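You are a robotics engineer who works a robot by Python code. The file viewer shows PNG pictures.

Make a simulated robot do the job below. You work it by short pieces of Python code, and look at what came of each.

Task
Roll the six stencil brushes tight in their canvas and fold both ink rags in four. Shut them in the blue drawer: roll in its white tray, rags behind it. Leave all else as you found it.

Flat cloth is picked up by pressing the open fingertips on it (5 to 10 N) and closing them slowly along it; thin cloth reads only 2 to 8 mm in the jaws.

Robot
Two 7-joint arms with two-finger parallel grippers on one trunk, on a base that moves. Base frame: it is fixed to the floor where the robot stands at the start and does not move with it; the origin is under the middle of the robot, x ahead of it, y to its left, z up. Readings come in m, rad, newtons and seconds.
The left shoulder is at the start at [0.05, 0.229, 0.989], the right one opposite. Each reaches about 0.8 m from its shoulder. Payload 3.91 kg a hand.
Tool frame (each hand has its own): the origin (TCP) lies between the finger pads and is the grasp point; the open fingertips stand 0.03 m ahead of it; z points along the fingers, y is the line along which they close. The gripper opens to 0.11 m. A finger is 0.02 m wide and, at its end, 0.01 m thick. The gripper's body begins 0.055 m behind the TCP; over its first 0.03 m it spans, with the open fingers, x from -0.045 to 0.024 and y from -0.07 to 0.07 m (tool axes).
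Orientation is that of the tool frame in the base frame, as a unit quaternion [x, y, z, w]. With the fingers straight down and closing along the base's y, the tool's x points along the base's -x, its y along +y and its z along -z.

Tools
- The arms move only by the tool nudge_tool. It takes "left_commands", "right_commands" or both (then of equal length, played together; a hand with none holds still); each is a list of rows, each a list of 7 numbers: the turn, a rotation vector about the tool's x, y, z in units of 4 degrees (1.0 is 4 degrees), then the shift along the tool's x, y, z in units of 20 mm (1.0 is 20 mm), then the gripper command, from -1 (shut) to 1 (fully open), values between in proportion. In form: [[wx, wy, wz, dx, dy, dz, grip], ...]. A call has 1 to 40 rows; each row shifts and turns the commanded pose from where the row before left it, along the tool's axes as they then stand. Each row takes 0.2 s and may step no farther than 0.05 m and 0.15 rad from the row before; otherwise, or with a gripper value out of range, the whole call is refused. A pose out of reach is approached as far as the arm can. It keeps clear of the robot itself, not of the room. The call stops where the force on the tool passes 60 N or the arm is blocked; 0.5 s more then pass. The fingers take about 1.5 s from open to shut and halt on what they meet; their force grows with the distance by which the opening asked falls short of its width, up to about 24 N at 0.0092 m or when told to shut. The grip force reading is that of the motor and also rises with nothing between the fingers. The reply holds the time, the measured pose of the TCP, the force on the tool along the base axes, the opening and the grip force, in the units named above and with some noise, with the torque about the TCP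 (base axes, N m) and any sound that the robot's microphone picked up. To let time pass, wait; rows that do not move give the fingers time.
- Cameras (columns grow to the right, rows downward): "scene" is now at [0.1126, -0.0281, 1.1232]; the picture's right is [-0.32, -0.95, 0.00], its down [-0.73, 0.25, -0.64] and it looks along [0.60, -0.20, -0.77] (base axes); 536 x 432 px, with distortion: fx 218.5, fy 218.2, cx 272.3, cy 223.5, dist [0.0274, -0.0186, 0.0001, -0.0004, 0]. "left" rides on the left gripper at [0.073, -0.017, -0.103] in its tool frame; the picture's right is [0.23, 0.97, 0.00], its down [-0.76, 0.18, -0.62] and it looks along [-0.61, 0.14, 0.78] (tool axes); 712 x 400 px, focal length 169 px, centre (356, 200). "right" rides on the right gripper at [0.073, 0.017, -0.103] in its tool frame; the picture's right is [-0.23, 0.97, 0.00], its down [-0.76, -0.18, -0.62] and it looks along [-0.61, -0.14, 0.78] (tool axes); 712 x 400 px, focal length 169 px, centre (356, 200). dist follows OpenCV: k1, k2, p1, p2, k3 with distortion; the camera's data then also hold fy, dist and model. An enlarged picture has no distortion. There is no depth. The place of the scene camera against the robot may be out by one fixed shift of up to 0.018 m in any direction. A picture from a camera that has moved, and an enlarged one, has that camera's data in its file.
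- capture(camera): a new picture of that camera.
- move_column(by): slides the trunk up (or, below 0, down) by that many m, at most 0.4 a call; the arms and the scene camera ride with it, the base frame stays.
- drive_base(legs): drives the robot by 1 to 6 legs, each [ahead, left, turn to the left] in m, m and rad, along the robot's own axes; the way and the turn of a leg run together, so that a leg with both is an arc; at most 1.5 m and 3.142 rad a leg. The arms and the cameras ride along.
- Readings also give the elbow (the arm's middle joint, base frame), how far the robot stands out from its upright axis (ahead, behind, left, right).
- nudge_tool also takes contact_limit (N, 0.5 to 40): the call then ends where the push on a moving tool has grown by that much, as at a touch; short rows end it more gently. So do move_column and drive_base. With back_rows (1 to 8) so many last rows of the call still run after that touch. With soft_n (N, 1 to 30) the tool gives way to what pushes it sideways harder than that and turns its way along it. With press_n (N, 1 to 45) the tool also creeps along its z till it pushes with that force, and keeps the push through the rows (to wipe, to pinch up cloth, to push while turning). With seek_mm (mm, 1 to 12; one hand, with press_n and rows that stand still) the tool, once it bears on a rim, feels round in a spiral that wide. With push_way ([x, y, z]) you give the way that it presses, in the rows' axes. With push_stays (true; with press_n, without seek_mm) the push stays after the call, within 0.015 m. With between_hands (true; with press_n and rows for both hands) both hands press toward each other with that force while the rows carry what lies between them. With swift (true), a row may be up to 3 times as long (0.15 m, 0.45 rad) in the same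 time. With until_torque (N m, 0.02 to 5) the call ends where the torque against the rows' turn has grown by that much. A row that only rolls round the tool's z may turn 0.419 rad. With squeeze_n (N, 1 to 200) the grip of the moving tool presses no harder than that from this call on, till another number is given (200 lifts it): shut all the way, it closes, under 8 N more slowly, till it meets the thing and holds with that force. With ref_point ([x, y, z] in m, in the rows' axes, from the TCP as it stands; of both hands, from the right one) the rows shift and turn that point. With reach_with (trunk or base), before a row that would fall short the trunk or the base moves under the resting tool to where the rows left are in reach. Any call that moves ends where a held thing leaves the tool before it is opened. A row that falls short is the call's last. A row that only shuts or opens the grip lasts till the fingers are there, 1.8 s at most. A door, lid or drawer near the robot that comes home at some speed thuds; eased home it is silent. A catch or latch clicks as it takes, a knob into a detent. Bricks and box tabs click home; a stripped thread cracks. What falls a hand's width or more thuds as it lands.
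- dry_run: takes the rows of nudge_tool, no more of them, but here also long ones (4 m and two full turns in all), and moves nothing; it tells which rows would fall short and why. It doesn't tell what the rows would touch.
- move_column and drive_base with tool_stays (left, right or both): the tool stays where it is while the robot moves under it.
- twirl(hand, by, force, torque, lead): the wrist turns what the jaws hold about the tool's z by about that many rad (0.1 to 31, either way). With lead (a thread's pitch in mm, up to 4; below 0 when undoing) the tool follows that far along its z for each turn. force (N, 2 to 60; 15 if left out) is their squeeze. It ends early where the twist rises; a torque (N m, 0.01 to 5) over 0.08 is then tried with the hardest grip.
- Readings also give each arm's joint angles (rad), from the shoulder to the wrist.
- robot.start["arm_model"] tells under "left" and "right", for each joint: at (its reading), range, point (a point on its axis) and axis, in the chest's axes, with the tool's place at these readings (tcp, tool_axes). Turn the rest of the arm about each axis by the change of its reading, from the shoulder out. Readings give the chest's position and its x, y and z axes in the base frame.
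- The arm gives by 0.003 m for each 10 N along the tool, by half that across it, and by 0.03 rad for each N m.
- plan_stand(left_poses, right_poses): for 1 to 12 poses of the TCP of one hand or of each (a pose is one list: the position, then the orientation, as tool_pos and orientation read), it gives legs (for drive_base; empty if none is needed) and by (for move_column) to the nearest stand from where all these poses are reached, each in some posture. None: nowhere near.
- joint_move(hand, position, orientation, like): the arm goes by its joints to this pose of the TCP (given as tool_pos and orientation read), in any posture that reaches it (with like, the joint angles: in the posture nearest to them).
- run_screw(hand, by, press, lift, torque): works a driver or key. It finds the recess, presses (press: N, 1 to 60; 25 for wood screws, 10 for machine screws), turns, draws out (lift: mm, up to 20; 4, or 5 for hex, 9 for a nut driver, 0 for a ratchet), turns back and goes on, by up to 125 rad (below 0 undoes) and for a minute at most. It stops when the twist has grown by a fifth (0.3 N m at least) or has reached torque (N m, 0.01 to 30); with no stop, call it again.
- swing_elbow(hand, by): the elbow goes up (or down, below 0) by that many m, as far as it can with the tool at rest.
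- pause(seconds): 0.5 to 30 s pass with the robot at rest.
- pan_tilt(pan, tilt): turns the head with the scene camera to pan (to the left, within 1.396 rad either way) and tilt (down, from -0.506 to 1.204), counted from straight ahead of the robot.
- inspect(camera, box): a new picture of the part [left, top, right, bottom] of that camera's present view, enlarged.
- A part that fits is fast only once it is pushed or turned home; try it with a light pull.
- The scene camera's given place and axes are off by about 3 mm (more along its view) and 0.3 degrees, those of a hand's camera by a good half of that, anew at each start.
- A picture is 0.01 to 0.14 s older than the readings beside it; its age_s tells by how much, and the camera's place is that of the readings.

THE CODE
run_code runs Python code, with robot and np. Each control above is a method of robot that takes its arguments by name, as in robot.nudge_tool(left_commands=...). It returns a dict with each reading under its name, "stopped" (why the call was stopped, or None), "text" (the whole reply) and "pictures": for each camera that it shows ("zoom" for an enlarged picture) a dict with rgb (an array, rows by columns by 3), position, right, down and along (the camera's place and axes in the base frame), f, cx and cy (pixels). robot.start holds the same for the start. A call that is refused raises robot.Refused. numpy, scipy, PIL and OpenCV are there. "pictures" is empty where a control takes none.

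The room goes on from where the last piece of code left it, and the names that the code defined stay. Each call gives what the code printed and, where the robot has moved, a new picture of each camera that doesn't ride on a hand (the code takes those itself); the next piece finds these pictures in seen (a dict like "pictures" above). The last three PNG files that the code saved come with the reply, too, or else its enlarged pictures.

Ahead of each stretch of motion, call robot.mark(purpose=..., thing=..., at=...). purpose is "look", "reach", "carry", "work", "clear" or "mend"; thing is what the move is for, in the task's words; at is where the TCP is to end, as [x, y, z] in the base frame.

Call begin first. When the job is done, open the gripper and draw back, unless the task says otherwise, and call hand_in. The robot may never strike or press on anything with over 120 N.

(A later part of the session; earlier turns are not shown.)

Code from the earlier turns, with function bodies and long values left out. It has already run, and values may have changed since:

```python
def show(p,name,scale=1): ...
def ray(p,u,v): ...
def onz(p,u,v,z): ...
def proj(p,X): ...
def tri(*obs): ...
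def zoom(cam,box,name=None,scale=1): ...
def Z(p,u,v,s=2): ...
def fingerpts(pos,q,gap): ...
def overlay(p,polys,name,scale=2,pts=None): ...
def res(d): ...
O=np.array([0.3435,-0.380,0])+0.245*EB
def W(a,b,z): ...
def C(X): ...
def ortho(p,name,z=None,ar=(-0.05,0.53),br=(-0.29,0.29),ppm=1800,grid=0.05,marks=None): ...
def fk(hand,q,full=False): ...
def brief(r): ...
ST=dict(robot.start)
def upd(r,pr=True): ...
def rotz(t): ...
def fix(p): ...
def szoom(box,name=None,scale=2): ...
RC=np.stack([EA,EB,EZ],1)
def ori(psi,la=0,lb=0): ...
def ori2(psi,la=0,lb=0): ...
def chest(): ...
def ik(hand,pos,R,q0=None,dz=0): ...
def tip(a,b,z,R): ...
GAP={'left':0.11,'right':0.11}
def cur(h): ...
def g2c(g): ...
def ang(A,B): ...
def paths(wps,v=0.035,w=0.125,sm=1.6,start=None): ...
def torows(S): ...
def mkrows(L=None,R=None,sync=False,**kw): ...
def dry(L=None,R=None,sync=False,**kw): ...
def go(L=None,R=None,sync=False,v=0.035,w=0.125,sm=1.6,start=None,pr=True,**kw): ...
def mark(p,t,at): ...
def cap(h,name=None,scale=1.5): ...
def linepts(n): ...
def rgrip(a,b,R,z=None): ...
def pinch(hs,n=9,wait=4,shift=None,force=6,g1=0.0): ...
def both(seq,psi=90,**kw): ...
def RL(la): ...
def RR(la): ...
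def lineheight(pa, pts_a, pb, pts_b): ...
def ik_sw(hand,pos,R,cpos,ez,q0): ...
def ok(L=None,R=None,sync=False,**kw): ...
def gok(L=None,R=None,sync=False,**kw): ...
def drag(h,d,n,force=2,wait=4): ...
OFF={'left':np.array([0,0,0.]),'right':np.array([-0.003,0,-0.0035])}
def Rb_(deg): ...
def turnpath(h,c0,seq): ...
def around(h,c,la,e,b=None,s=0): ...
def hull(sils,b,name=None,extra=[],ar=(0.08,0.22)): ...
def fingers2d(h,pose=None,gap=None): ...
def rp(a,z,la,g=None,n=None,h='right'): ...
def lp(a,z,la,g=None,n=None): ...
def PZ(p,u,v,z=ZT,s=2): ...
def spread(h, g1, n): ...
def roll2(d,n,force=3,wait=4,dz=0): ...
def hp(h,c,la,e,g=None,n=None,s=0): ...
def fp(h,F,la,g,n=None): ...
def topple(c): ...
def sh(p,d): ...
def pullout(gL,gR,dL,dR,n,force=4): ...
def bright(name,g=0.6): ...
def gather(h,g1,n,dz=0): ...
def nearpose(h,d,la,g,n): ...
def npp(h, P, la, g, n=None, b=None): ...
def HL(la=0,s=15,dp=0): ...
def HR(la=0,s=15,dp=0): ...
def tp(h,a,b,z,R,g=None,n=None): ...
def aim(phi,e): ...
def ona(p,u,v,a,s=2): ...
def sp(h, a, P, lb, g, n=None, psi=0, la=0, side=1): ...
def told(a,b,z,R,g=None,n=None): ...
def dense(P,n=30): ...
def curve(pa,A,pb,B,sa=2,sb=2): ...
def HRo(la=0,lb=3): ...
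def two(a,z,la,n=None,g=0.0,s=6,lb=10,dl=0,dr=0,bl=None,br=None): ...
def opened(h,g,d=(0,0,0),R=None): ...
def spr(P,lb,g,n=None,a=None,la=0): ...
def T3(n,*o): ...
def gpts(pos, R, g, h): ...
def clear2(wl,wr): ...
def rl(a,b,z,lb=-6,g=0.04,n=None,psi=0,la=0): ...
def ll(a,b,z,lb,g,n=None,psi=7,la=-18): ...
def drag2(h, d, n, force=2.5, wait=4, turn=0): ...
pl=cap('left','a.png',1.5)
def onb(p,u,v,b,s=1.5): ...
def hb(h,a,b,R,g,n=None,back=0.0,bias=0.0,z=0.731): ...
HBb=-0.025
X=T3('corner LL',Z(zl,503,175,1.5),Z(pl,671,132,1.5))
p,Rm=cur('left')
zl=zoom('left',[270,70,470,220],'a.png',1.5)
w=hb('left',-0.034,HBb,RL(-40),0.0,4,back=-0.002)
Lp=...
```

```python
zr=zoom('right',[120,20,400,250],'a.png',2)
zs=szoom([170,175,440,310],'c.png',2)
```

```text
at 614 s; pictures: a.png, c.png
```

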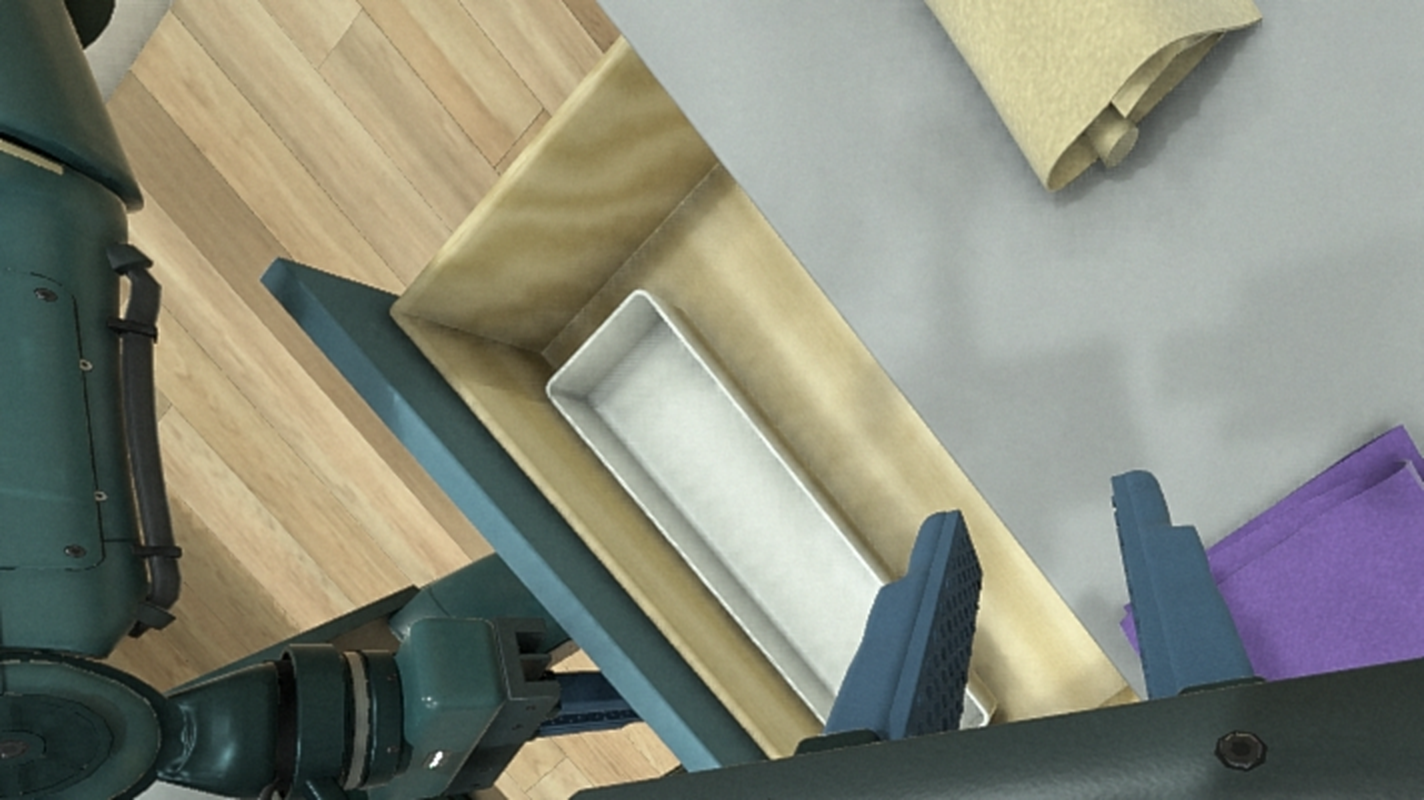

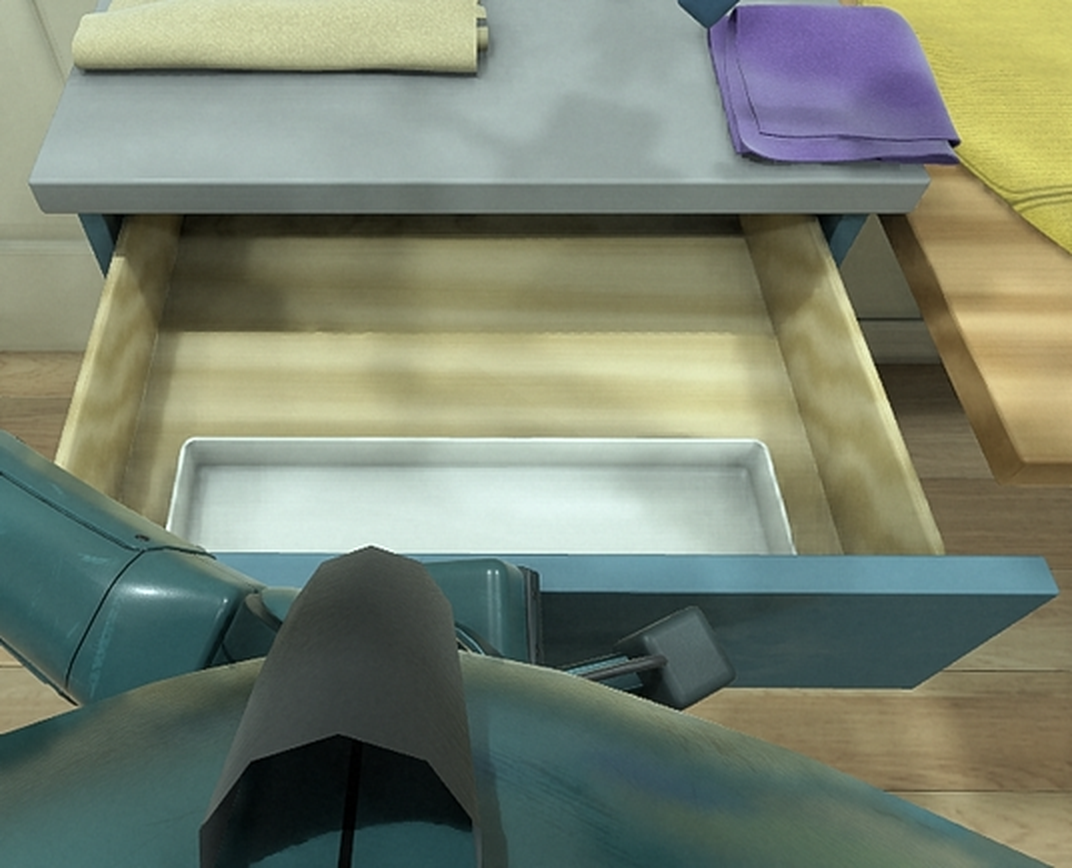

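```python
TL=T3('tray rear-left rim',Z(zr,640,291),Z(zs,186,439))
TR=T3('tray rear-right rim',Z(zr,991,716),Z(zs,764,441))
T3('tray rear-left floor',Z(zr,660,325),Z(zs,198,468))
zt=TL[2];print('front-left rim',PZ(zr,546,391,zt),'front rim',PZ(zr,820,718,zt))
for zf in(0.665,0.67,0.675):
    print(zf,'floor left edge: scene',PZ(zs,150,370,zf),'right cam',PZ(zr,640,250,zf),'| corner',PZ(zr,545,353,zf),'right edge',PZ(zs,800,410,zf),'tray floor FL',PZ(zr,590,400,zf))
for zw in(0.765,0.775,0.785):
    print(zw,'wall top: scene',PZ(zs,88,370,zw),'right cam',PZ(zr,520,165,zw),'corner',PZ(zr,400,313,zw),'right wall',PZ(zs,880,400,zw))
print('panel',PZ(zs,800,556,0.792),PZ(zs,800,593,0.792),PZ(zs,1058,593,0.792),PZ(zr,262,280,0.7885),PZ(zr,278,259,0.7885))
```

```text
tray rear-left rim [-0.0979  0.1665  0.7176] [0.0033, 0.0033]
tray rear-right rim [-0.0983 -0.1638  0.7145] [0.0037, 0.0037]
tray rear-left floor [-0.1081  0.16    0.7   ] [0.0014, 0.0014]
front-left rim [-0.1862  0.1709  0.7176] front rim [-0.1881 -0.0926  0.7176]
0.665 floor left edge: scene [-0.0134  0.2118  0.665 ] right cam [-0.0984  0.2292  0.665 ] | corner [-0.2005  0.2299  0.665 ] right edge [-0.0449 -0.2205  0.665 ] tray floor FL [-0.1974  0.1864  0.665 ]
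0.67 floor left edge: scene [-0.017  0.21   0.67 ] right cam [-0.0968  0.2251  0.67  ] | corner [-0.1976  0.2258  0.67  ] right edge [-0.0482 -0.2178  0.67  ] tray floor FL [-0.1945  0.1828  0.67  ]
0.675 floor left edge: scene [-0.0207  0.2081  0.675 ] right cam [-0.0951  0.2209  0.675 ] | corner [-0.1947  0.2217  0.675 ] right edge [-0.0515 -0.2151  0.675 ] tray floor FL [-0.1917  0.1792  0.675 ]
0.765 wall top: scene [-0.086   0.2086  0.765 ] right cam [-0.0865  0.2162  0.765 ] corner [-0.1926  0.2154  0.765 ] right wall [-0.1045 -0.2105  0.765 ]
0.775 wall top: scene [-0.0932  0.2041  0.775 ] right cam [-0.0825  0.2057  0.775 ] corner [-0.1852  0.2049  0.775 ] right wall [-0.1113 -0.204   0.775 ]
0.785 wall top: scene [-0.1004  0.1996  0.785 ] right cam [-0.0786  0.1951  0.785 ] corner [-0.1778  0.1944  0.785 ] right wall [-0.118  -0.1975  0.785 ]
panel [-0.2039 -0.1323  0.792 ] [-0.2205 -0.1279  0.792 ] [-0.2203 -0.2362  0.792 ] [-0.222   0.2506  0.7885] [-0.2072  0.2506  0.7885]
at 614 s; pictures: none, as the robot has not moved
```

```python
Lp=[hb('left',-0.034-0.248,HBb,RL(-10),0.0,4,back=-0.002)]
mark('work','drawer, pull open',hb('left',-0.034-0.29,HBb,RL(-10),0.0)[0])
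r=gok(Lp,soft_n=6)
F=RC.T@np.array(ST['left_wrist_force'])
if F[0]<10:
    r=upd(robot.drive_base(legs=[[-0.04,0,0]],contact_limit=14),False);print(r['stopped'],C(np.array(ST['chest position'])),ST['robot x, y, heading'],np.round(RC.T@np.array(ST['left_wrist_force']),1))
p,Rm=cur('left');print('bar',C(p+0.014*Rm[:,2]))
zs=szoom([150,160,460,330],'c.png',2)
```

```text
rows 6 t=616.0 stop None
  l tip [-0.2784 -0.0296  0.7179] err [1.1 1.9 1.3] 0.5deg F [3.1 3.9 5.8] gap 0.0120 gf 14.6 q [ 1.06  0.22 -1.7   2.4  -2.45  1.49  0.52]
   ["left joints allow a turn about the tool's z of: [0.524, -2.443]"]
None [-0.5201  0.0391  1.0168] [-0.0192, 0.0902, -0.411] [1.1 4.5 5.8]
bar [-0.3215 -0.0229  0.7321]
at 617 s; pictures: scene, c.png
```

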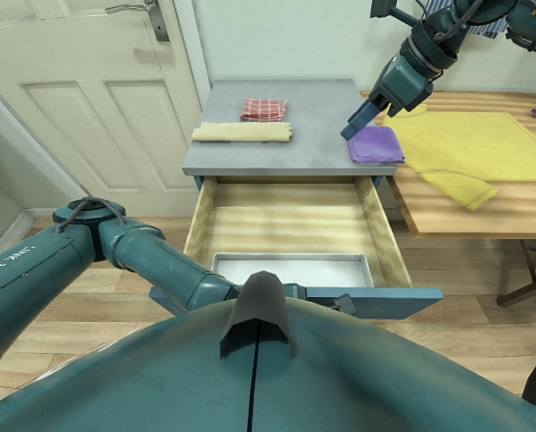

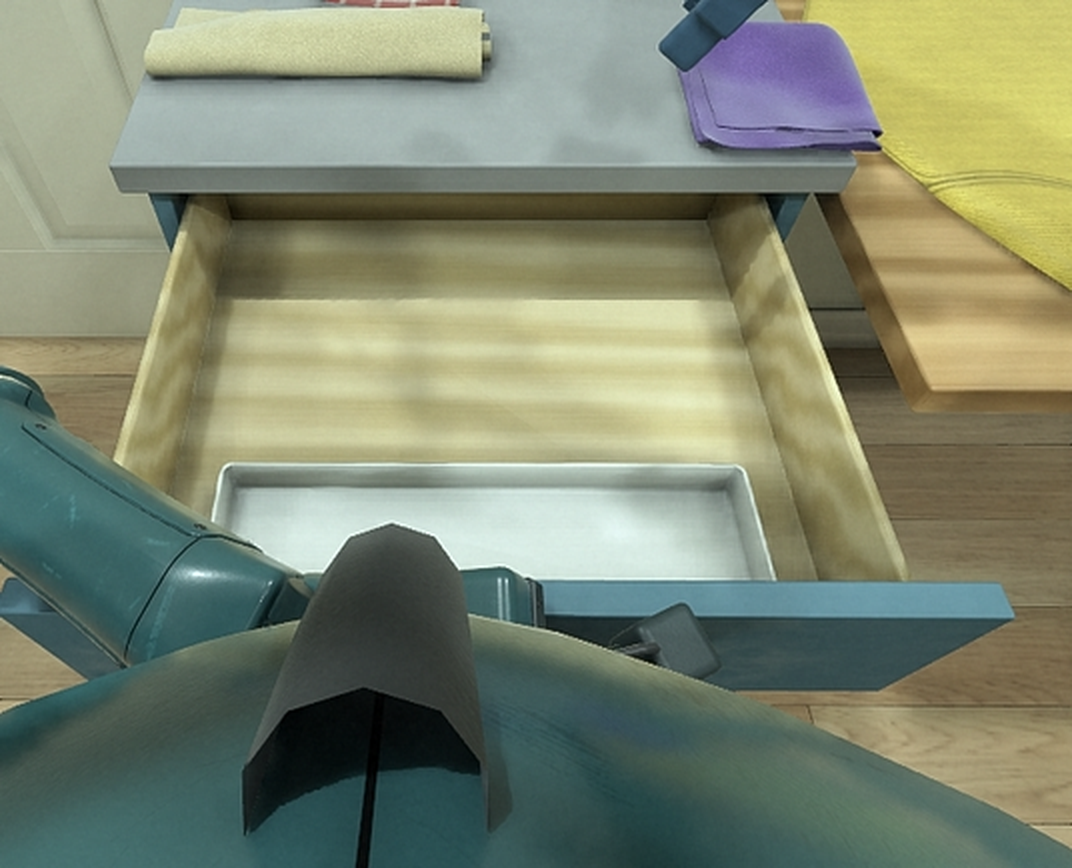

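```python
import inspect as _i
print(OFF)
print(C(cur('left')[0]), C(cur('right')[0]), GAP)
```

```text
{'left': array([0., 0., 0.]), 'right': array([-0.003 ,  0.    , -0.0035])}
[-0.3237 -0.0171  0.7447] [-0.025  -0.1132  0.9466] {'left': np.float64(0.0), 'right': np.float64(0.035)}
at 617 s; pictures: none, as the robot has not moved
```

```python
z1=szoom([150,160,460,330],'a.png',2)
z2=szoom([130,70,330,200],'b.png',2)
pr_=cap('right','c.png',1.5)
print(z1['rgb'].shape)
```

```text
(434, 536, 3)
at 617 s; pictures: a.png, b.png, c.png
```

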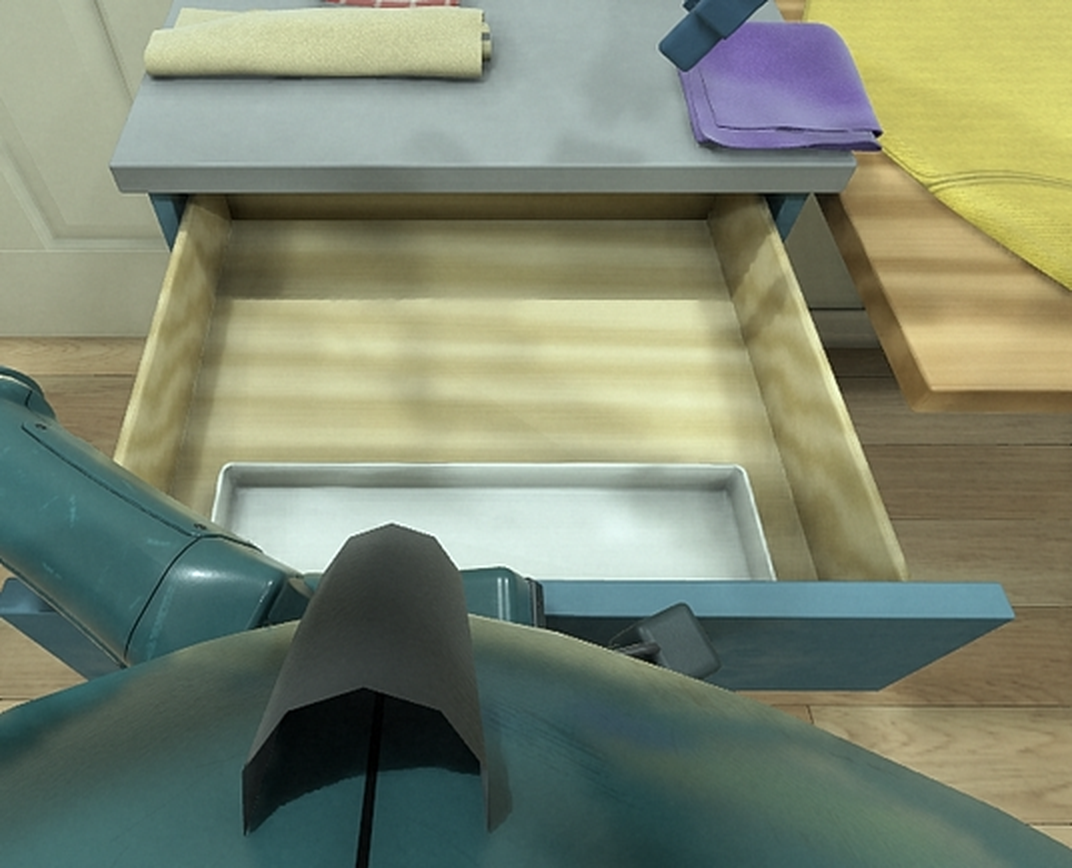

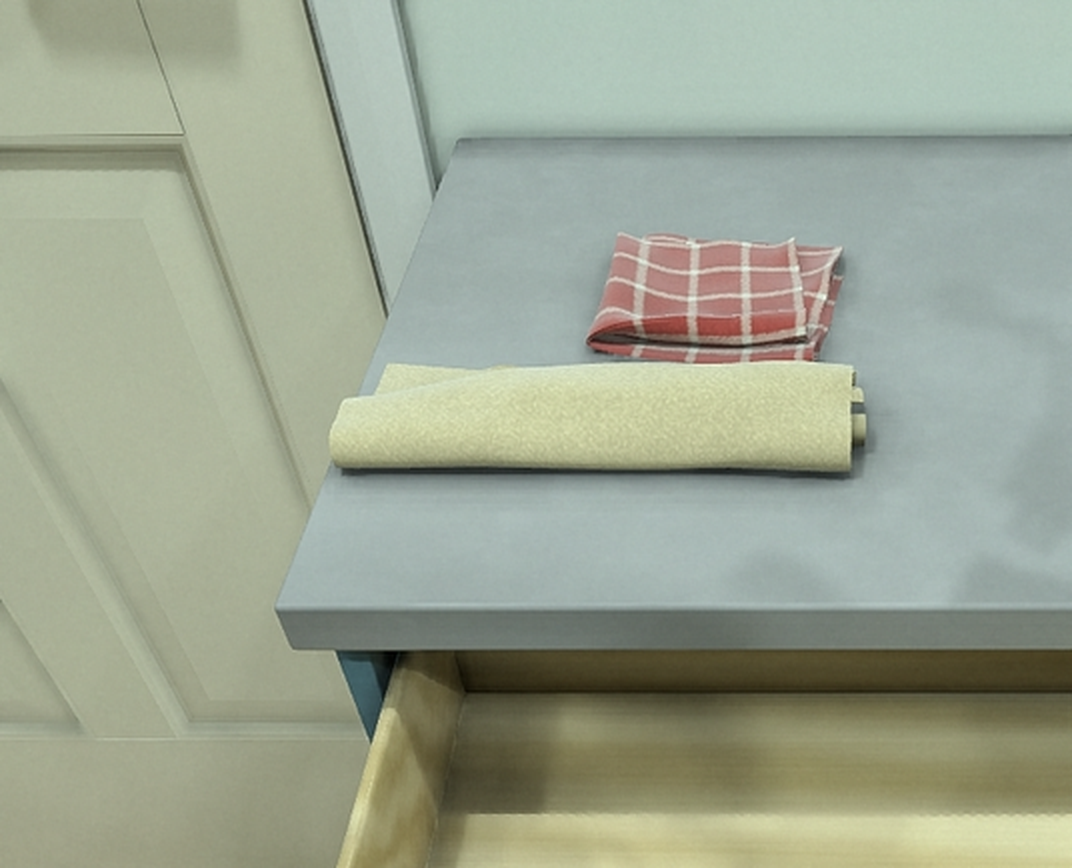

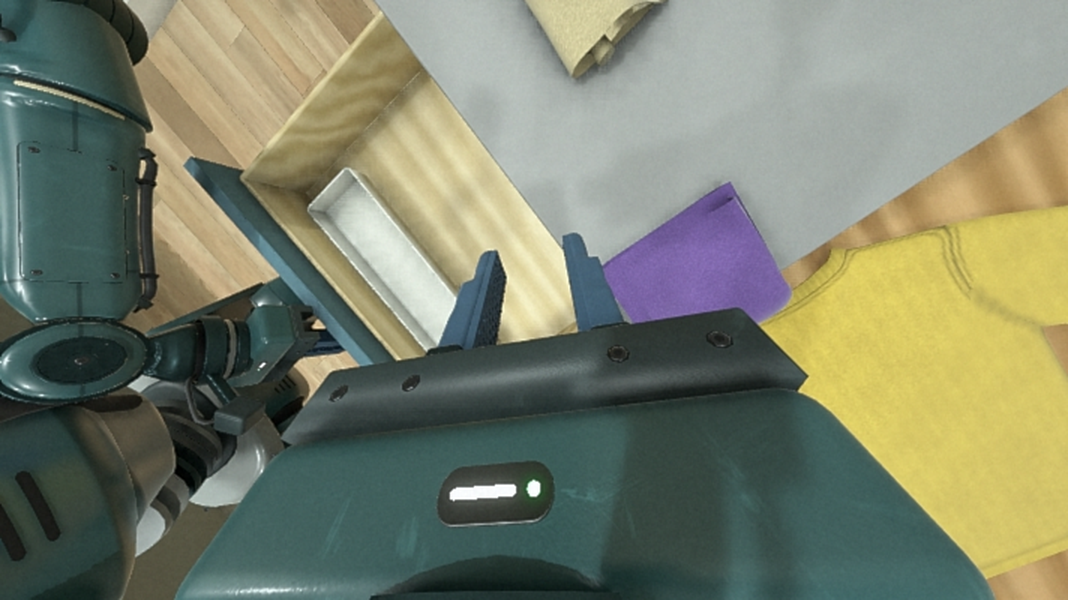

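```python
z3=zoom('right',[110,90,330,250],'a.png',2)
for nm,(u,v) in dict(BL=(228,463),BR=(740,465)).items():
    print(nm,PZ(z1,u,v,0.716))
print('floor back', PZ(z1,232,221,0.69),PZ(z1,708,220,0.69))
print('panel top', PZ(z1,1000,584,0.792),PZ(z1,1012,618,0.792))
print('roll', PZ(z2,335,465,0.826),PZ(z2,850,468,0.826),PZ(z2,385,366,0.823),PZ(z2,853,367,0.835))
print('red', [PZ(z2,*p,0.826) for p in [(590,350),(815,360),(843,248),(618,235)]])
print('purple', [PZ(z1,*p,0.826) for p in [(698,146),(880,150),(832,25),(682,75)]])
```

```text
BL [-0.1636  0.1618  0.716 ]
BR [-0.1643 -0.1648  0.716 ]
floor back [0.0876 0.2028 0.69  ] [ 0.0898 -0.2085  0.69  ]
panel top [-0.27   -0.2367  0.792 ] [-0.2861 -0.235   0.792 ]
roll [0.0957 0.2375 0.826 ] [ 0.0938 -0.004   0.826 ] [0.1895 0.2329 0.823 ] [ 0.1671 -0.0081  0.835 ]
red [array([0.2001, 0.1272, 0.826 ]), array([0.1904, 0.01  , 0.826 ]), array([ 0.3147, -0.0094,  0.826 ]), array([0.3307, 0.1223, 0.826 ])]
purple [array([ 0.0137, -0.1443,  0.826 ]), array([ 0.0099, -0.2633,  0.826 ]), array([ 0.1629, -0.2805,  0.826 ]), array([ 0.0951, -0.1501,  0.826 ])]
at 617 s; pictures: a.png
```

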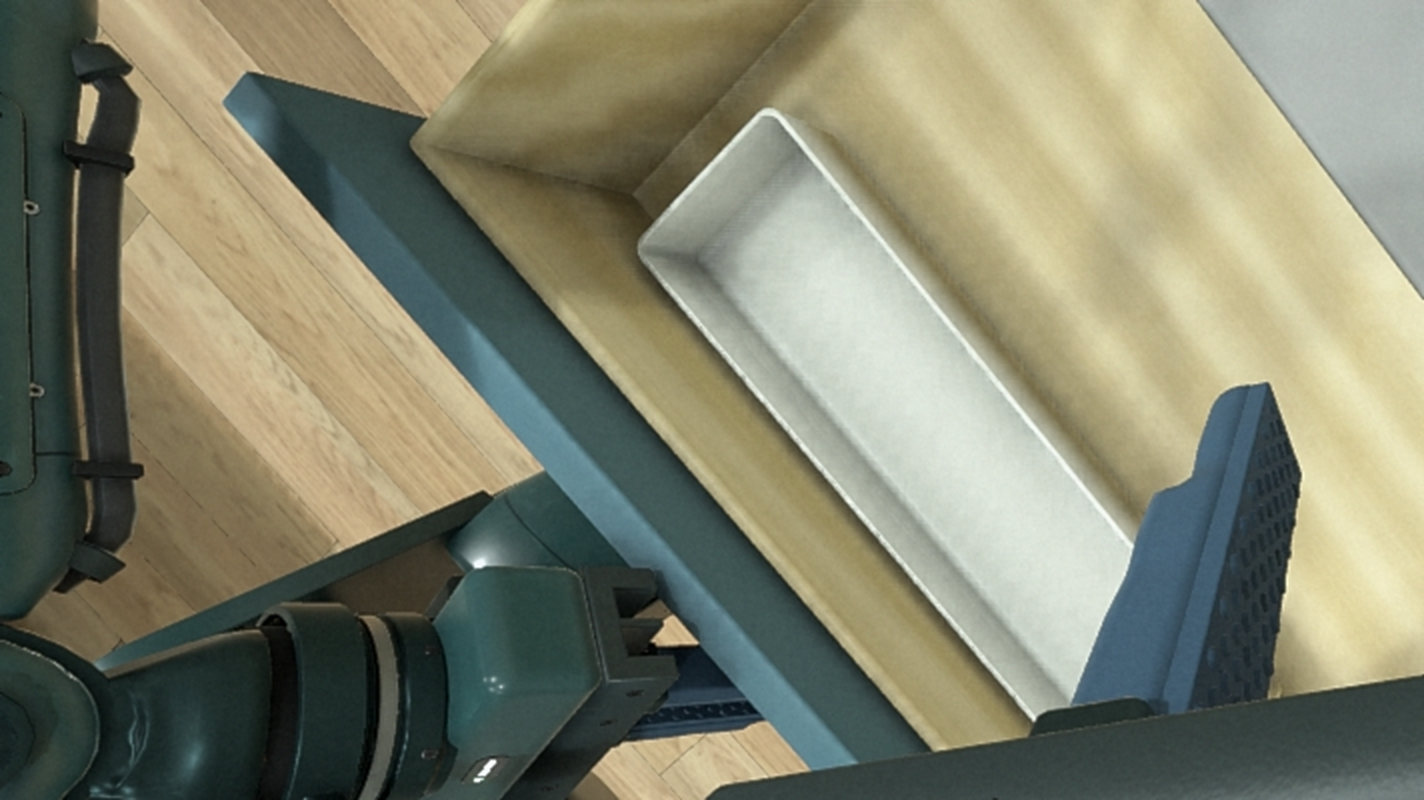

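```python
T3('tray BL',Z(z3,768,108,2),Z(z1,226,462,2))
print(PZ(z3,768,108,0.716),PZ(z3,639,248,0.716),PZ(z3,1130,540,0.716),PZ(z3,1030,718,0.716))
print('floor',PZ(z3,700,262,0.694),PZ(z3,800,150,0.694),PZ(z3,636,192,0.69))
print('wall',PZ(z3,428,148,0.772),PZ(z3,412,146,0.772),PZ(z3,942,748,0.772))
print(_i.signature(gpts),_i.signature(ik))
g=gpts(np.zeros(3),np.eye(3),0.06,'left')
for x in g: print(x.shape,x.min(0),x.max(0))
```

```text
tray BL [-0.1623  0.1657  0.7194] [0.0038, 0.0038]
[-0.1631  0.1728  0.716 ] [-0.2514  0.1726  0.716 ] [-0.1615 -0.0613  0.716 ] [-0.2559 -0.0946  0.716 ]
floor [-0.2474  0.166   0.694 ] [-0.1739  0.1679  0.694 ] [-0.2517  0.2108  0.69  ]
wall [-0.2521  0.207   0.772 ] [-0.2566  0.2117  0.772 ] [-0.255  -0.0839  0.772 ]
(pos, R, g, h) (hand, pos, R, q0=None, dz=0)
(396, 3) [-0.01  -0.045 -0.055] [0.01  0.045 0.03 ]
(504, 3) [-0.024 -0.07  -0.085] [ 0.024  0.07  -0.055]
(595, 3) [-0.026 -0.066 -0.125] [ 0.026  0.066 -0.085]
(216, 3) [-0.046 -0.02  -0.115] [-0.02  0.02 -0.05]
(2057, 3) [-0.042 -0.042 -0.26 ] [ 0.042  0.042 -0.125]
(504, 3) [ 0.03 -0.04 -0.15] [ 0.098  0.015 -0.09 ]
at 617 s; pictures: none, as the robot has not moved
```

```python
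p,Rm=cur('left'); t=C(p+0.03*Rm[:,2]); print(t, np.degrees(ang(Rm,RL(-10))))
ah=-0.3215
print(C(hb('left',ah,HBb,RL(-10),0.0,back=-0.002)[0]),C(p))
BLr,BRr2=0.146,0.068
LA0=-8
def both(a,z,la,g,db=0,n=None):
    return tp('left',a,BLr+db,z,RL(la),g,n),tp('right',a,BRr2+db,z,RR(la),g,n)
Lrel=[(p,Rm,0.026,4),(p-0.05*Rm[:,2],Rm,0.026),told(-0.30,0.02,0.825,RL(0),0.04),told(-0.15,0.09,0.885,RL(-3),0.07),tp('left',0.06,BLr,0.90,RL(LA0),0.084),tp('left',0.13,BLr,0.875,RL(LA0),0.084)]
print(ok(Lrel))
seq=[both(0.13,0.832,LA0,0.08),both(0.13,0.90,LA0,0.03),both(-0.1,0.88,5,0.03,-0.08),both(-0.212,0.78,20,0.03,-0.113),both(-0.212,0.703,20,0.03,-0.113)]
print([clear2(*s) for s in seq])
print(ok([w[:3] for w in Lrel]+[s[0] for s in seq],v=0.1,w=0.3))
print(ok(None,[both(0.13,0.875,LA0,0.084)[1]]+[s[1] for s in seq],v=0.1,w=0.3))
for s in seq:
    print(ik('left',s[0][0],s[0][1]), ik('right',s[1][0],s[1][1]))
```

```text
[-0.319  -0.0296  0.7178] 0.5198368692698504
[-0.3237 -0.0191  0.7435] [-0.3237 -0.0171  0.7447]
DRY: left hand would fall short: row 5, 6, 12, 13, 14, 15, 16, 17, 18, 19, 20, 21, 22, 23 (row 5: the arm would meet the robot's body; short by 0.004 m and 0.0 rad; another posture of the arm reaches the last pose; with reach_with the robot looks for a place from which the rows are in reach)
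False
[(0.005, 0.005, 0.06), (0.005, 0.005, 0.06), (0.005, 0.005, 0.06), (0.005, 0.005, 0.06), (0.005, 0.005, 0.06)]
DRY: left hand would fall short: row 1, 4, 5, 6, 7, 8, 9, 10, 11, 12, 13, 14 (row 1: the arm would meet the robot's body; short by 0.021 m and 0.017 rad; another posture of the arm reaches the last pose; with reach_with the robot looks for a place from which the rows are in reach)
False
True
(array([ 1.3799,  0.2986, -1.0149,  0.8347, -1.7114,  1.4937, -1.1503]), np.float64(9.356902831140683e-07), np.float64(2.0913913421225113e-05)) (array([ 1.6025,  0.032 , -1.6215,  0.6334, -1.2124,  1.2165, -1.053 ]), np.float64(1.0731312389951068e-06), np.float64(2.0720747412112606e-05))
(array([ 1.5013,  0.2696, -0.9847,  0.7803, -1.6966,  1.6004, -1.1312]), np.float64(1.0278739022095034e-06), np.float64(2.2381409786795634e-05)) (array([ 1.7106,  0.0007, -1.5906,  0.5639, -1.178 ,  1.3329, -1.0521]), np.float64(1.2925248186788115e-06), np.float64(2.5538559014713007e-05))
(array([ 1.2622,  0.4888, -0.9785,  1.8119, -1.5216,  1.6701, -0.2899]), np.float64(2.2292995456522762e-07), np.float64(7.39895121256179e-06)) (array([ 1.7854,  0.6949, -1.6508,  1.8579, -1.136 ,  1.2156, -0.4371]), np.float64(3.2750838490033813e-08), np.float64(1.7437970695969024e-06))
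(array([ 1.0338,  0.5011, -1.1429,  2.0139, -1.538 ,  1.5113, -0.091 ]), np.float64(1.9467032050680393e-07), np.float64(6.834157063648074e-06)) (array([ 1.605 ,  0.8694, -1.7978,  2.1286, -1.1635,  1.0929, -0.3903]), np.float64(4.3152455691949074e-08), np.float64(1.4343403481360786e-06))
(array([ 0.9435,  0.5264, -1.2767,  1.9387, -1.652 ,  1.37  , -0.215 ]), np.float64(2.0665563910910608e-07), np.float64(8.068579068912561e-06)) (array([ 1.4561,  0.8253, -1.8885,  2.0471, -1.3023,  0.9701, -0.4557]), np.float64(6.235862872638222e-08), np.float64(1.9385657812697713e-06))
at 617 s; pictures: scene
```

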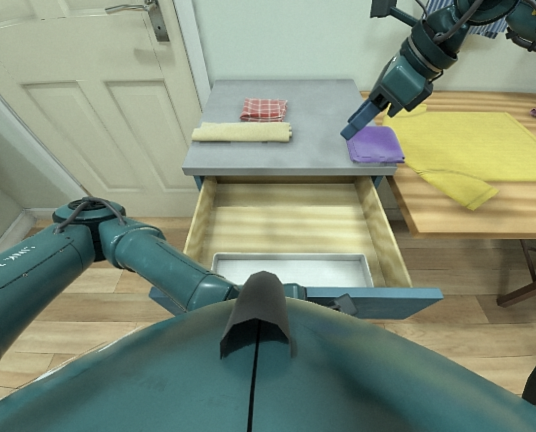

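```python
def dr(L=None,R=None,sync=False,**kw):
    rows,S=mkrows(L,R,sync,**kw)
    t=robot.dry_run(**{k:x[:40] for k,x in rows.items()})['text']
    return len(next(iter(rows.values()))),('OK' if 'every row is in reach' in t else t[:260])
for lb1,lb2,la1,la2 in [(25,25,-5,3),(30,35,-5,3),(30,40,-7,0),(35,45,-7,0)]:
    L=[(p,Rm,0.026,4),told(-0.320,-0.022,0.745,ori2(-90,-9,lb1-2),0.026),told(-0.322,-0.005,0.775,ori2(-90,la1,lb1),0.026),told(-0.318,0.02,0.815,ori2(-90,la2,lb2),0.03),told(-0.25,0.06,0.85,ori2(-90,la2,lb2),0.05),told(-0.12,0.11,0.89,RL(0),0.07),tp('left',0.06,BLr,0.90,RL(LA0),0.084),tp('left',0.13,BLr,0.875,RL(LA0),0.084)]
    print(lb1,lb2,la1,la2,dr(L))
```

```text
25 25 -5 3 (23, "left hand would fall short: row 5, 6, 7 (row 5: the arm would meet the robot's body; short by 0.005 m and 0.0 rad; another posture of the arm reaches the last pose; with reach_with the robot looks for a place from which the rows are in reach)")
30 35 -5 3 (23, "left hand would fall short: row 6, 7 (row 6: the arm would meet the robot's body; short by 0.029 m and 0.052 rad; another posture of the arm reaches the last pose; with reach_with the robot looks for a place from which the rows are in reach)")
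30 40 -7 0 (23, "left hand would fall short: row 5, 6, 7, 13, 14, 15, 16, 17, 18, 19, 20, 21, 22, 23 (row 5: the arm would meet the robot's body; short by 0.004 m and 0.017 rad; another posture of the arm reaches the last pose; with reach_with the robot looks for a place from ")
35 45 -7 0 (24, "left hand would fall short: row 6, 7, 8, 10 (row 6: the arm would meet the robot's body; short by 0.011 m and 0.052 rad; another posture of the arm reaches the last pose; with reach_with the robot looks for a place from which the rows are in reach)")
at 617 s; pictures: scene
```

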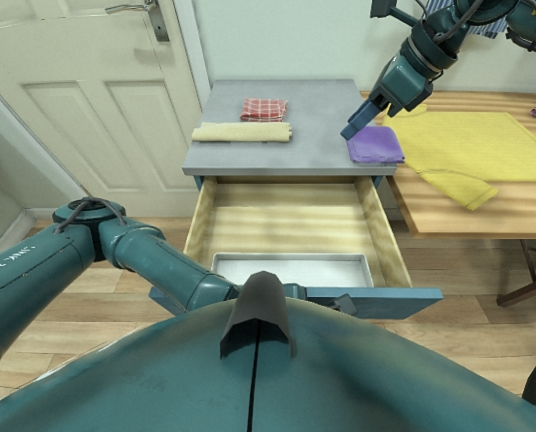

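```python
def boxd(P,lo,hi):
    d=np.maximum(np.maximum(np.array(lo)-P,P-np.array(hi)),0);return float(np.linalg.norm(d,axis=1).min())
def cabpts(w,h):
    G=gpts(w[0],w[1],w[2],h);return [(x-O)@RC for x in G]
print(cabpts((p,Rm,0.012),'left')[0].min(0), t)
PANEL=([-0.286,-0.24,0.62],[-0.269,0.24,0.792])
def pclear(w,h='left'):
    G=cabpts(w,h);return [round(boxd(x,*PANEL),3) for x in (G[0],np.vstack(G[1:]))]
print(pclear((p,Rm,0.012)))
res=[]
for db1,la1,lb1 in [(0.02,-8,25),(0.03,-8,25),(0.02,-6,25),(0.03,-6,25),(0.02,-4,25),(0.03,-4,25),(0.02,-4,20),(0.03,-8,30)]:
    L=[(p,Rm,0.026,4),told(-0.320,-0.0296+db1,0.732,ori2(-90,la1,lb1),0.026,1),told(-0.321,-0.0296+db1+0.02,0.756,ori2(-90,la1+7,lb1),0.026,1),told(-0.32,0.04,0.785,RL(4),0.026,1),told(-0.312,0.055,0.815,RL(6),0.026,1),told(-0.25,0.075,0.85,RL(5),0.05),told(-0.12,0.11,0.89,RL(0),0.07),tp('left',0.06,BLr,0.90,RL(LA0),0.084),tp('left',0.13,BLr,0.875,RL(LA0),0.084)]
    print(db1,la1,lb1,dr(L)[1][:120],[pclear(w) for w in L[1:5]])
```

```text
[-0.3536 -0.0388  0.7101] [-0.319  -0.0296  0.7178]
[0.012, 0.0]
0.02 -8 25 left hand would fall short: row 8, 9 (row 8: joint 4 at its end (1 is at the shoulder); short by 0.028 m and 0.07 rad; a [[0.006, 0.013], [0.007, 0.024], [0.006, 0.046], [0.016, 0.074]]
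0.03 -8 25 left hand would fall short: row 7, 8, 9 (row 7: joint 4 at its end (1 is at the shoulder); short by 0.021 m and 0.052 ra [[0.006, 0.013], [0.007, 0.024], [0.006, 0.046], [0.016, 0.074]]
0.02 -6 25 left hand would fall short: row 8, 9 (row 8: joint 4 at its end (1 is at the shoulder); short by 0.018 m and 0.035 rad;  [[0.006, 0.011], [0.006, 0.022], [0.006, 0.046], [0.016, 0.074]]
0.03 -6 25 left hand would fall short: row 7, 8 (row 7: joint 4 at its end (1 is at the shoulder); short by 0.012 m and 0.035 rad;  [[0.006, 0.011], [0.006, 0.022], [0.006, 0.046], [0.016, 0.074]]
0.02 -4 25 left hand would fall short: row 8, 9 (row 8: joint 4 at its end (1 is at the shoulder); short by 0.012 m and 0.017 rad;  [[0.006, 0.009], [0.005, 0.02], [0.006, 0.046], [0.016, 0.074]]
0.03 -4 25 left hand would fall short: row 8 (row 8: joint 4 at its end (1 is at the shoulder); short by 0.033 m and 0.035 rad; ano [[0.006, 0.009], [0.005, 0.02], [0.006, 0.046], [0.016, 0.074]]
0.02 -4 20 left hand would fall short: row 9 (row 9: joint 4 at its end (1 is at the shoulder); short by 0.033 m and 0.035 rad; ano [[0.006, 0.014], [0.005, 0.025], [0.006, 0.046], [0.016, 0.074]]
0.03 -8 30 left hand would fall short: row 6, 7, 8, 9 (row 6: joint 4 at its end (1 is at the shoulder); short by 0.005 m and 0.017 [[0.006, 0.007], [0.007, 0.019], [0.006, 0.046], [0.016, 0.074]]
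at 617 s; pictures: scene
```

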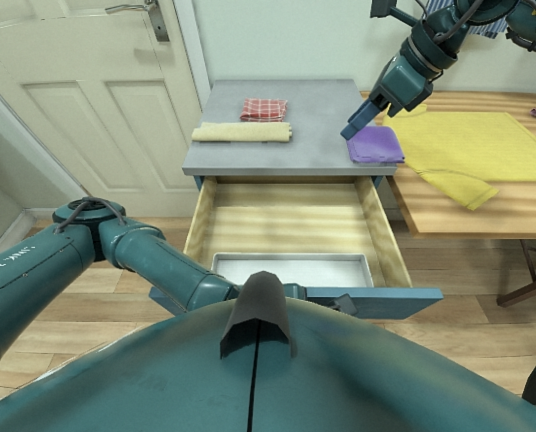

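```python
for b1,la1,lb1,b2,la2,lb2,b3,la3,lb3 in [(-0.015,-4,22,-0.005,5,20,0.005,12,20),(-0.025,-4,22,-0.02,6,20,-0.01,14,20),(-0.025,-3,25,-0.02,7,25,-0.01,14,25),(-0.01,-4,20,0.0,6,18,0.01,14,18),(-0.02,-2,22,-0.01,8,22,0.0,16,22)]:
    L=[(p,Rm,0.026,4),told(-0.320,b1,0.732,ori2(-90,la1,lb1),0.026,1),told(-0.323,b2,0.756,ori2(-90,la2,lb2),0.026,1),told(-0.323,b3,0.785,ori2(-90,la3,lb3),0.026,1),told(-0.312,b3+0.01,0.815,ori2(-90,la3+3,lb3),0.026,1),told(-0.25,b3+0.03,0.85,RL(10),0.05),told(-0.12,0.09,0.89,RL(2),0.07),tp('left',0.06,BLr,0.90,RL(LA0),0.084),tp('left',0.13,BLr,0.875,RL(LA0),0.084)]
    print(b1,la1,lb1,dr(L)[1][:130],[pclear(w) for w in L[1:5]])
```

```text
-0.015 -4 22 OK [[0.006, 0.012], [0.006, 0.025], [0.007, 0.047], [0.012, 0.075]]
-0.025 -4 22 OK [[0.006, 0.012], [0.005, 0.024], [0.006, 0.046], [0.012, 0.074]]
-0.025 -3 25 OK [[0.006, 0.009], [0.005, 0.018], [0.006, 0.04], [0.011, 0.068]]
-0.01 -4 20 OK [[0.006, 0.014], [0.005, 0.026], [0.006, 0.048], [0.012, 0.076]]
-0.02 -2 22 OK [[0.006, 0.011], [0.004, 0.02], [0.006, 0.042], [0.01, 0.07]]
at 617 s; pictures: scene
```

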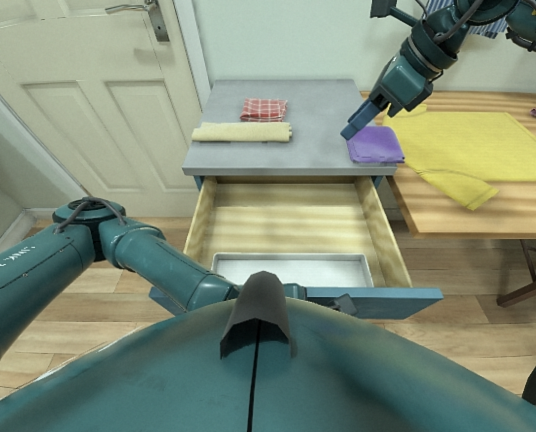

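```python
BLr,BRr2=0.150,0.070
L=[(p,Rm,0.026,4),told(-0.3212,-0.017,0.732,ori2(-90,-4,22),0.026,2),told(-0.324,-0.007,0.756,ori2(-90,5,20),0.026,1),told(-0.325,0.003,0.785,ori2(-90,12,20),0.026,1),told(-0.322,0.012,0.815,ori2(-90,16,20),0.026,1),told(-0.30,0.022,0.84,ori2(-90,14,22),0.03,1),told(-0.23,0.045,0.865,RL(9),0.05),told(-0.12,0.09,0.89,RL(2),0.07),tp('left',0.06,BLr,0.90,RL(LA0),0.084),tp('left',0.128,BLr,0.878,RL(LA0),0.084)]
rows,S=mkrows(L,None,False)
print(len(S['left']),[pclear(s) for s in S['left'][3:14]])
pr0,Rr0=cur('right')
Rw=[(pr0,Rr0,0.035,9),tp('right',0.04,-0.02,0.91,ori2(80,-10,-25),0.07,6),tp('right',0.10,0.055,0.90,RR(LA0),0.084,5),tp('right',0.128,BRr2,0.878,RR(LA0),0.084,3)]
rows,S=mkrows(L,Rw,False)
print(len(S['left']),[clear2(a,b)[0] for a,b in zip(S['left'],S['right'])][10:])
print(dr(L,Rw))
```

```text
26 [[0.011, 0.0], [0.007, 0.0], [0.005, 0.002], [0.006, 0.007], [0.008, 0.016], [0.007, 0.024], [0.008, 0.044], [0.01, 0.069], [0.031, 0.093], [0.051, 0.111], [0.068, 0.126]]
26 [0.155, 0.149, 0.138, 0.123, 0.11, 0.099, 0.093, 0.089, 0.074, 0.054, 0.035, 0.018, 0.016, 0.014, 0.008, 0.006]
(25, 'OK')
at 617 s; pictures: scene
```

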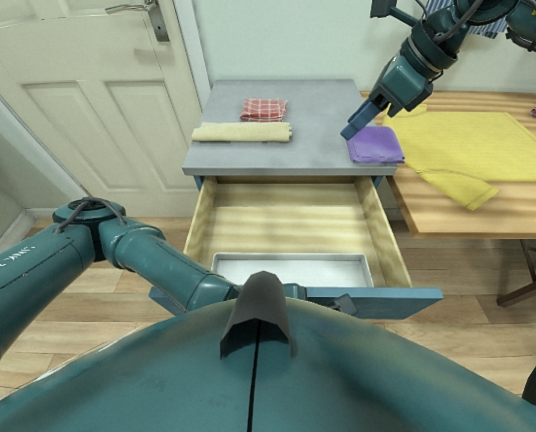

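```python
mark('clear','blue drawer handle',told(-0.30,0.022,0.84,RL(14))[0])
r=upd(robot.nudge_tool(left_commands=[[0,0,0,0,0,0,g2c(0.026)]],squeeze_n=10),False);GAP['left']=0.026
print(ST['left_finger_gap'],ST['left_wrist_force'])
mark('reach','brush roll',tp('left',0.128,BLr,0.832,RL(LA0))[0])
Rw=[(pr0,Rr0,0.035,5)]+Rw[1:]
r=gok(L[1:],Rw)
pl_=cap('left','a.png',1.5);pr_=cap('right','b.png',1.5)
```

```text
0.0258 [-0.1, -0.7, 0.4]
rows 21 t=623.4 stop None
  l tip [0.1299 0.1463 0.8792] err [ 2.1 -3.7  1.3] 0.6deg F [ 0.  -0.5  0.2] gap 0.0836 gf 0.1 q [ 1.49  0.29 -1.06  0.8  -1.64  1.55 -1.14]
  r tip [0.1238 0.0706 0.8741] err [-1.1  0.6 -0.4] 0.2deg F [-1.1 -0.4  0.5] gap 0.0842 gf 0.0 q [ 1.67  0.03 -1.59  0.64 -1.21  1.29 -1.02]
   ["left joints allow a turn about the tool's z of: [1.745, -4.189]", "right joints allow a turn about the tool's z of: [4.014, -1.92]"]
at 623 s; pictures: scene, a.png, b.png
```

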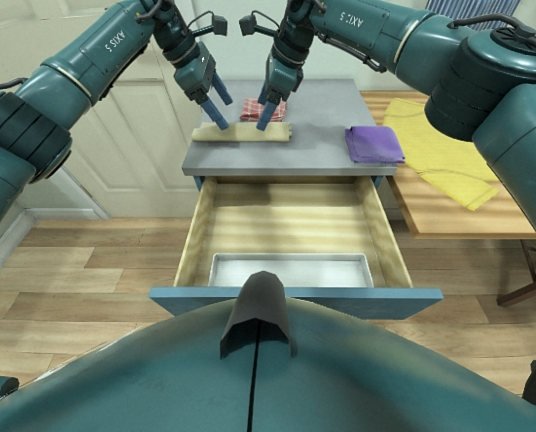

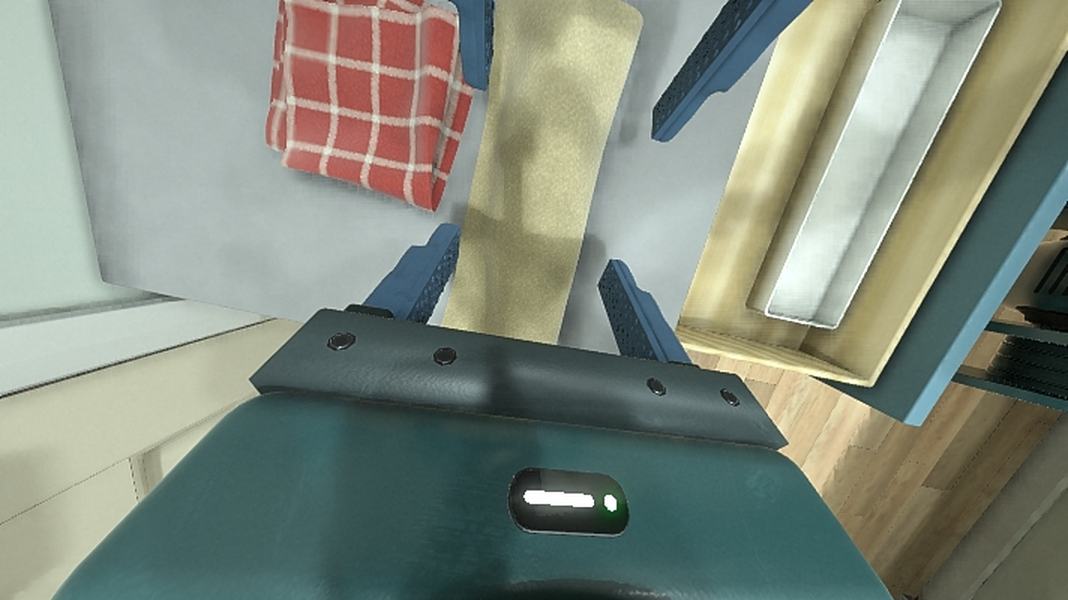

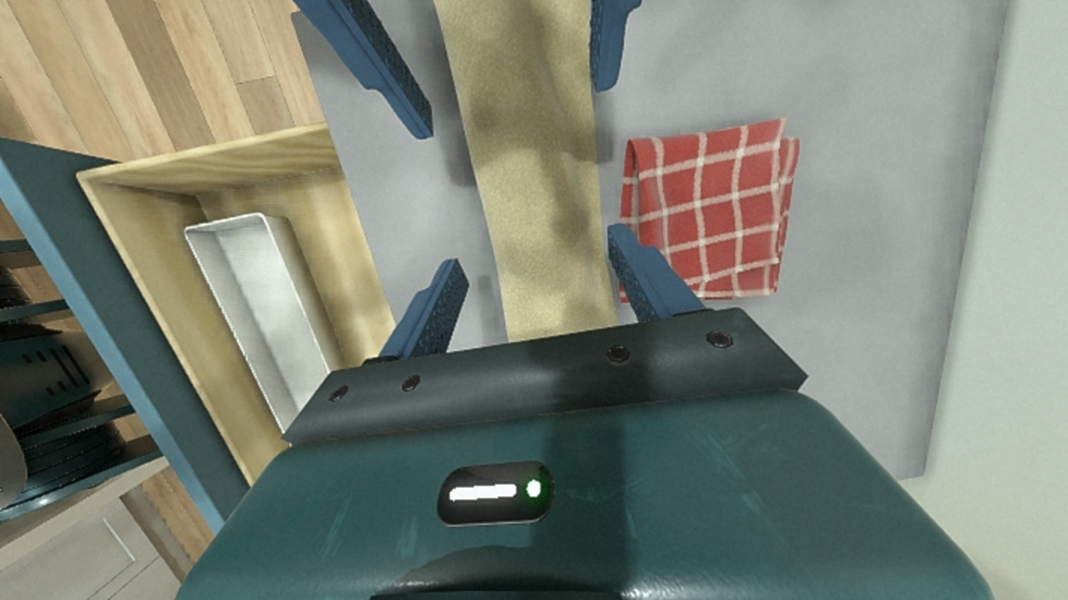

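```python
s1=both(0.130,0.845,LA0,0.084,n=3);s2=both(0.130,0.8372,LA0,0.082,n=2);s3=both(0.130,0.8345,LA0,0.056,n=4)
r=gok([s1[0],s2[0],s3[0]],[s1[1],s2[1],s3[1]],sync=True,sm=1.0,squeeze_n=10)
pl_=cap('left','a.png',1.5);pr_=cap('right','b.png',1.5);z2=szoom([170,80,310,170],'c.png',2)
```

```text
rows 10 t=626.4 stop None
  l tip [0.1301 0.1495 0.835 ] err [-0.2 -0.5  0.5] 0.6deg F [-0.2  0.   1.9] gap 0.0565 gf 2.0 q [ 1.4   0.33 -1.08  0.86 -1.66  1.47 -1.14]
  r tip [0.1279 0.0694 0.833 ] err [ 0.7 -0.4  2.1] 0.5deg F [-0.7 -0.5  2.9] gap 0.0559 gf 2.3 q [ 1.61  0.03 -1.61  0.64 -1.23  1.22 -1.04]
   ["left joints allow a turn about the tool's z of: [1.745, -4.189]", "right joints allow a turn about the tool's z of: [4.189, -1.92]"]
at 627 s; pictures: scene, a.png, b.png, c.png
```

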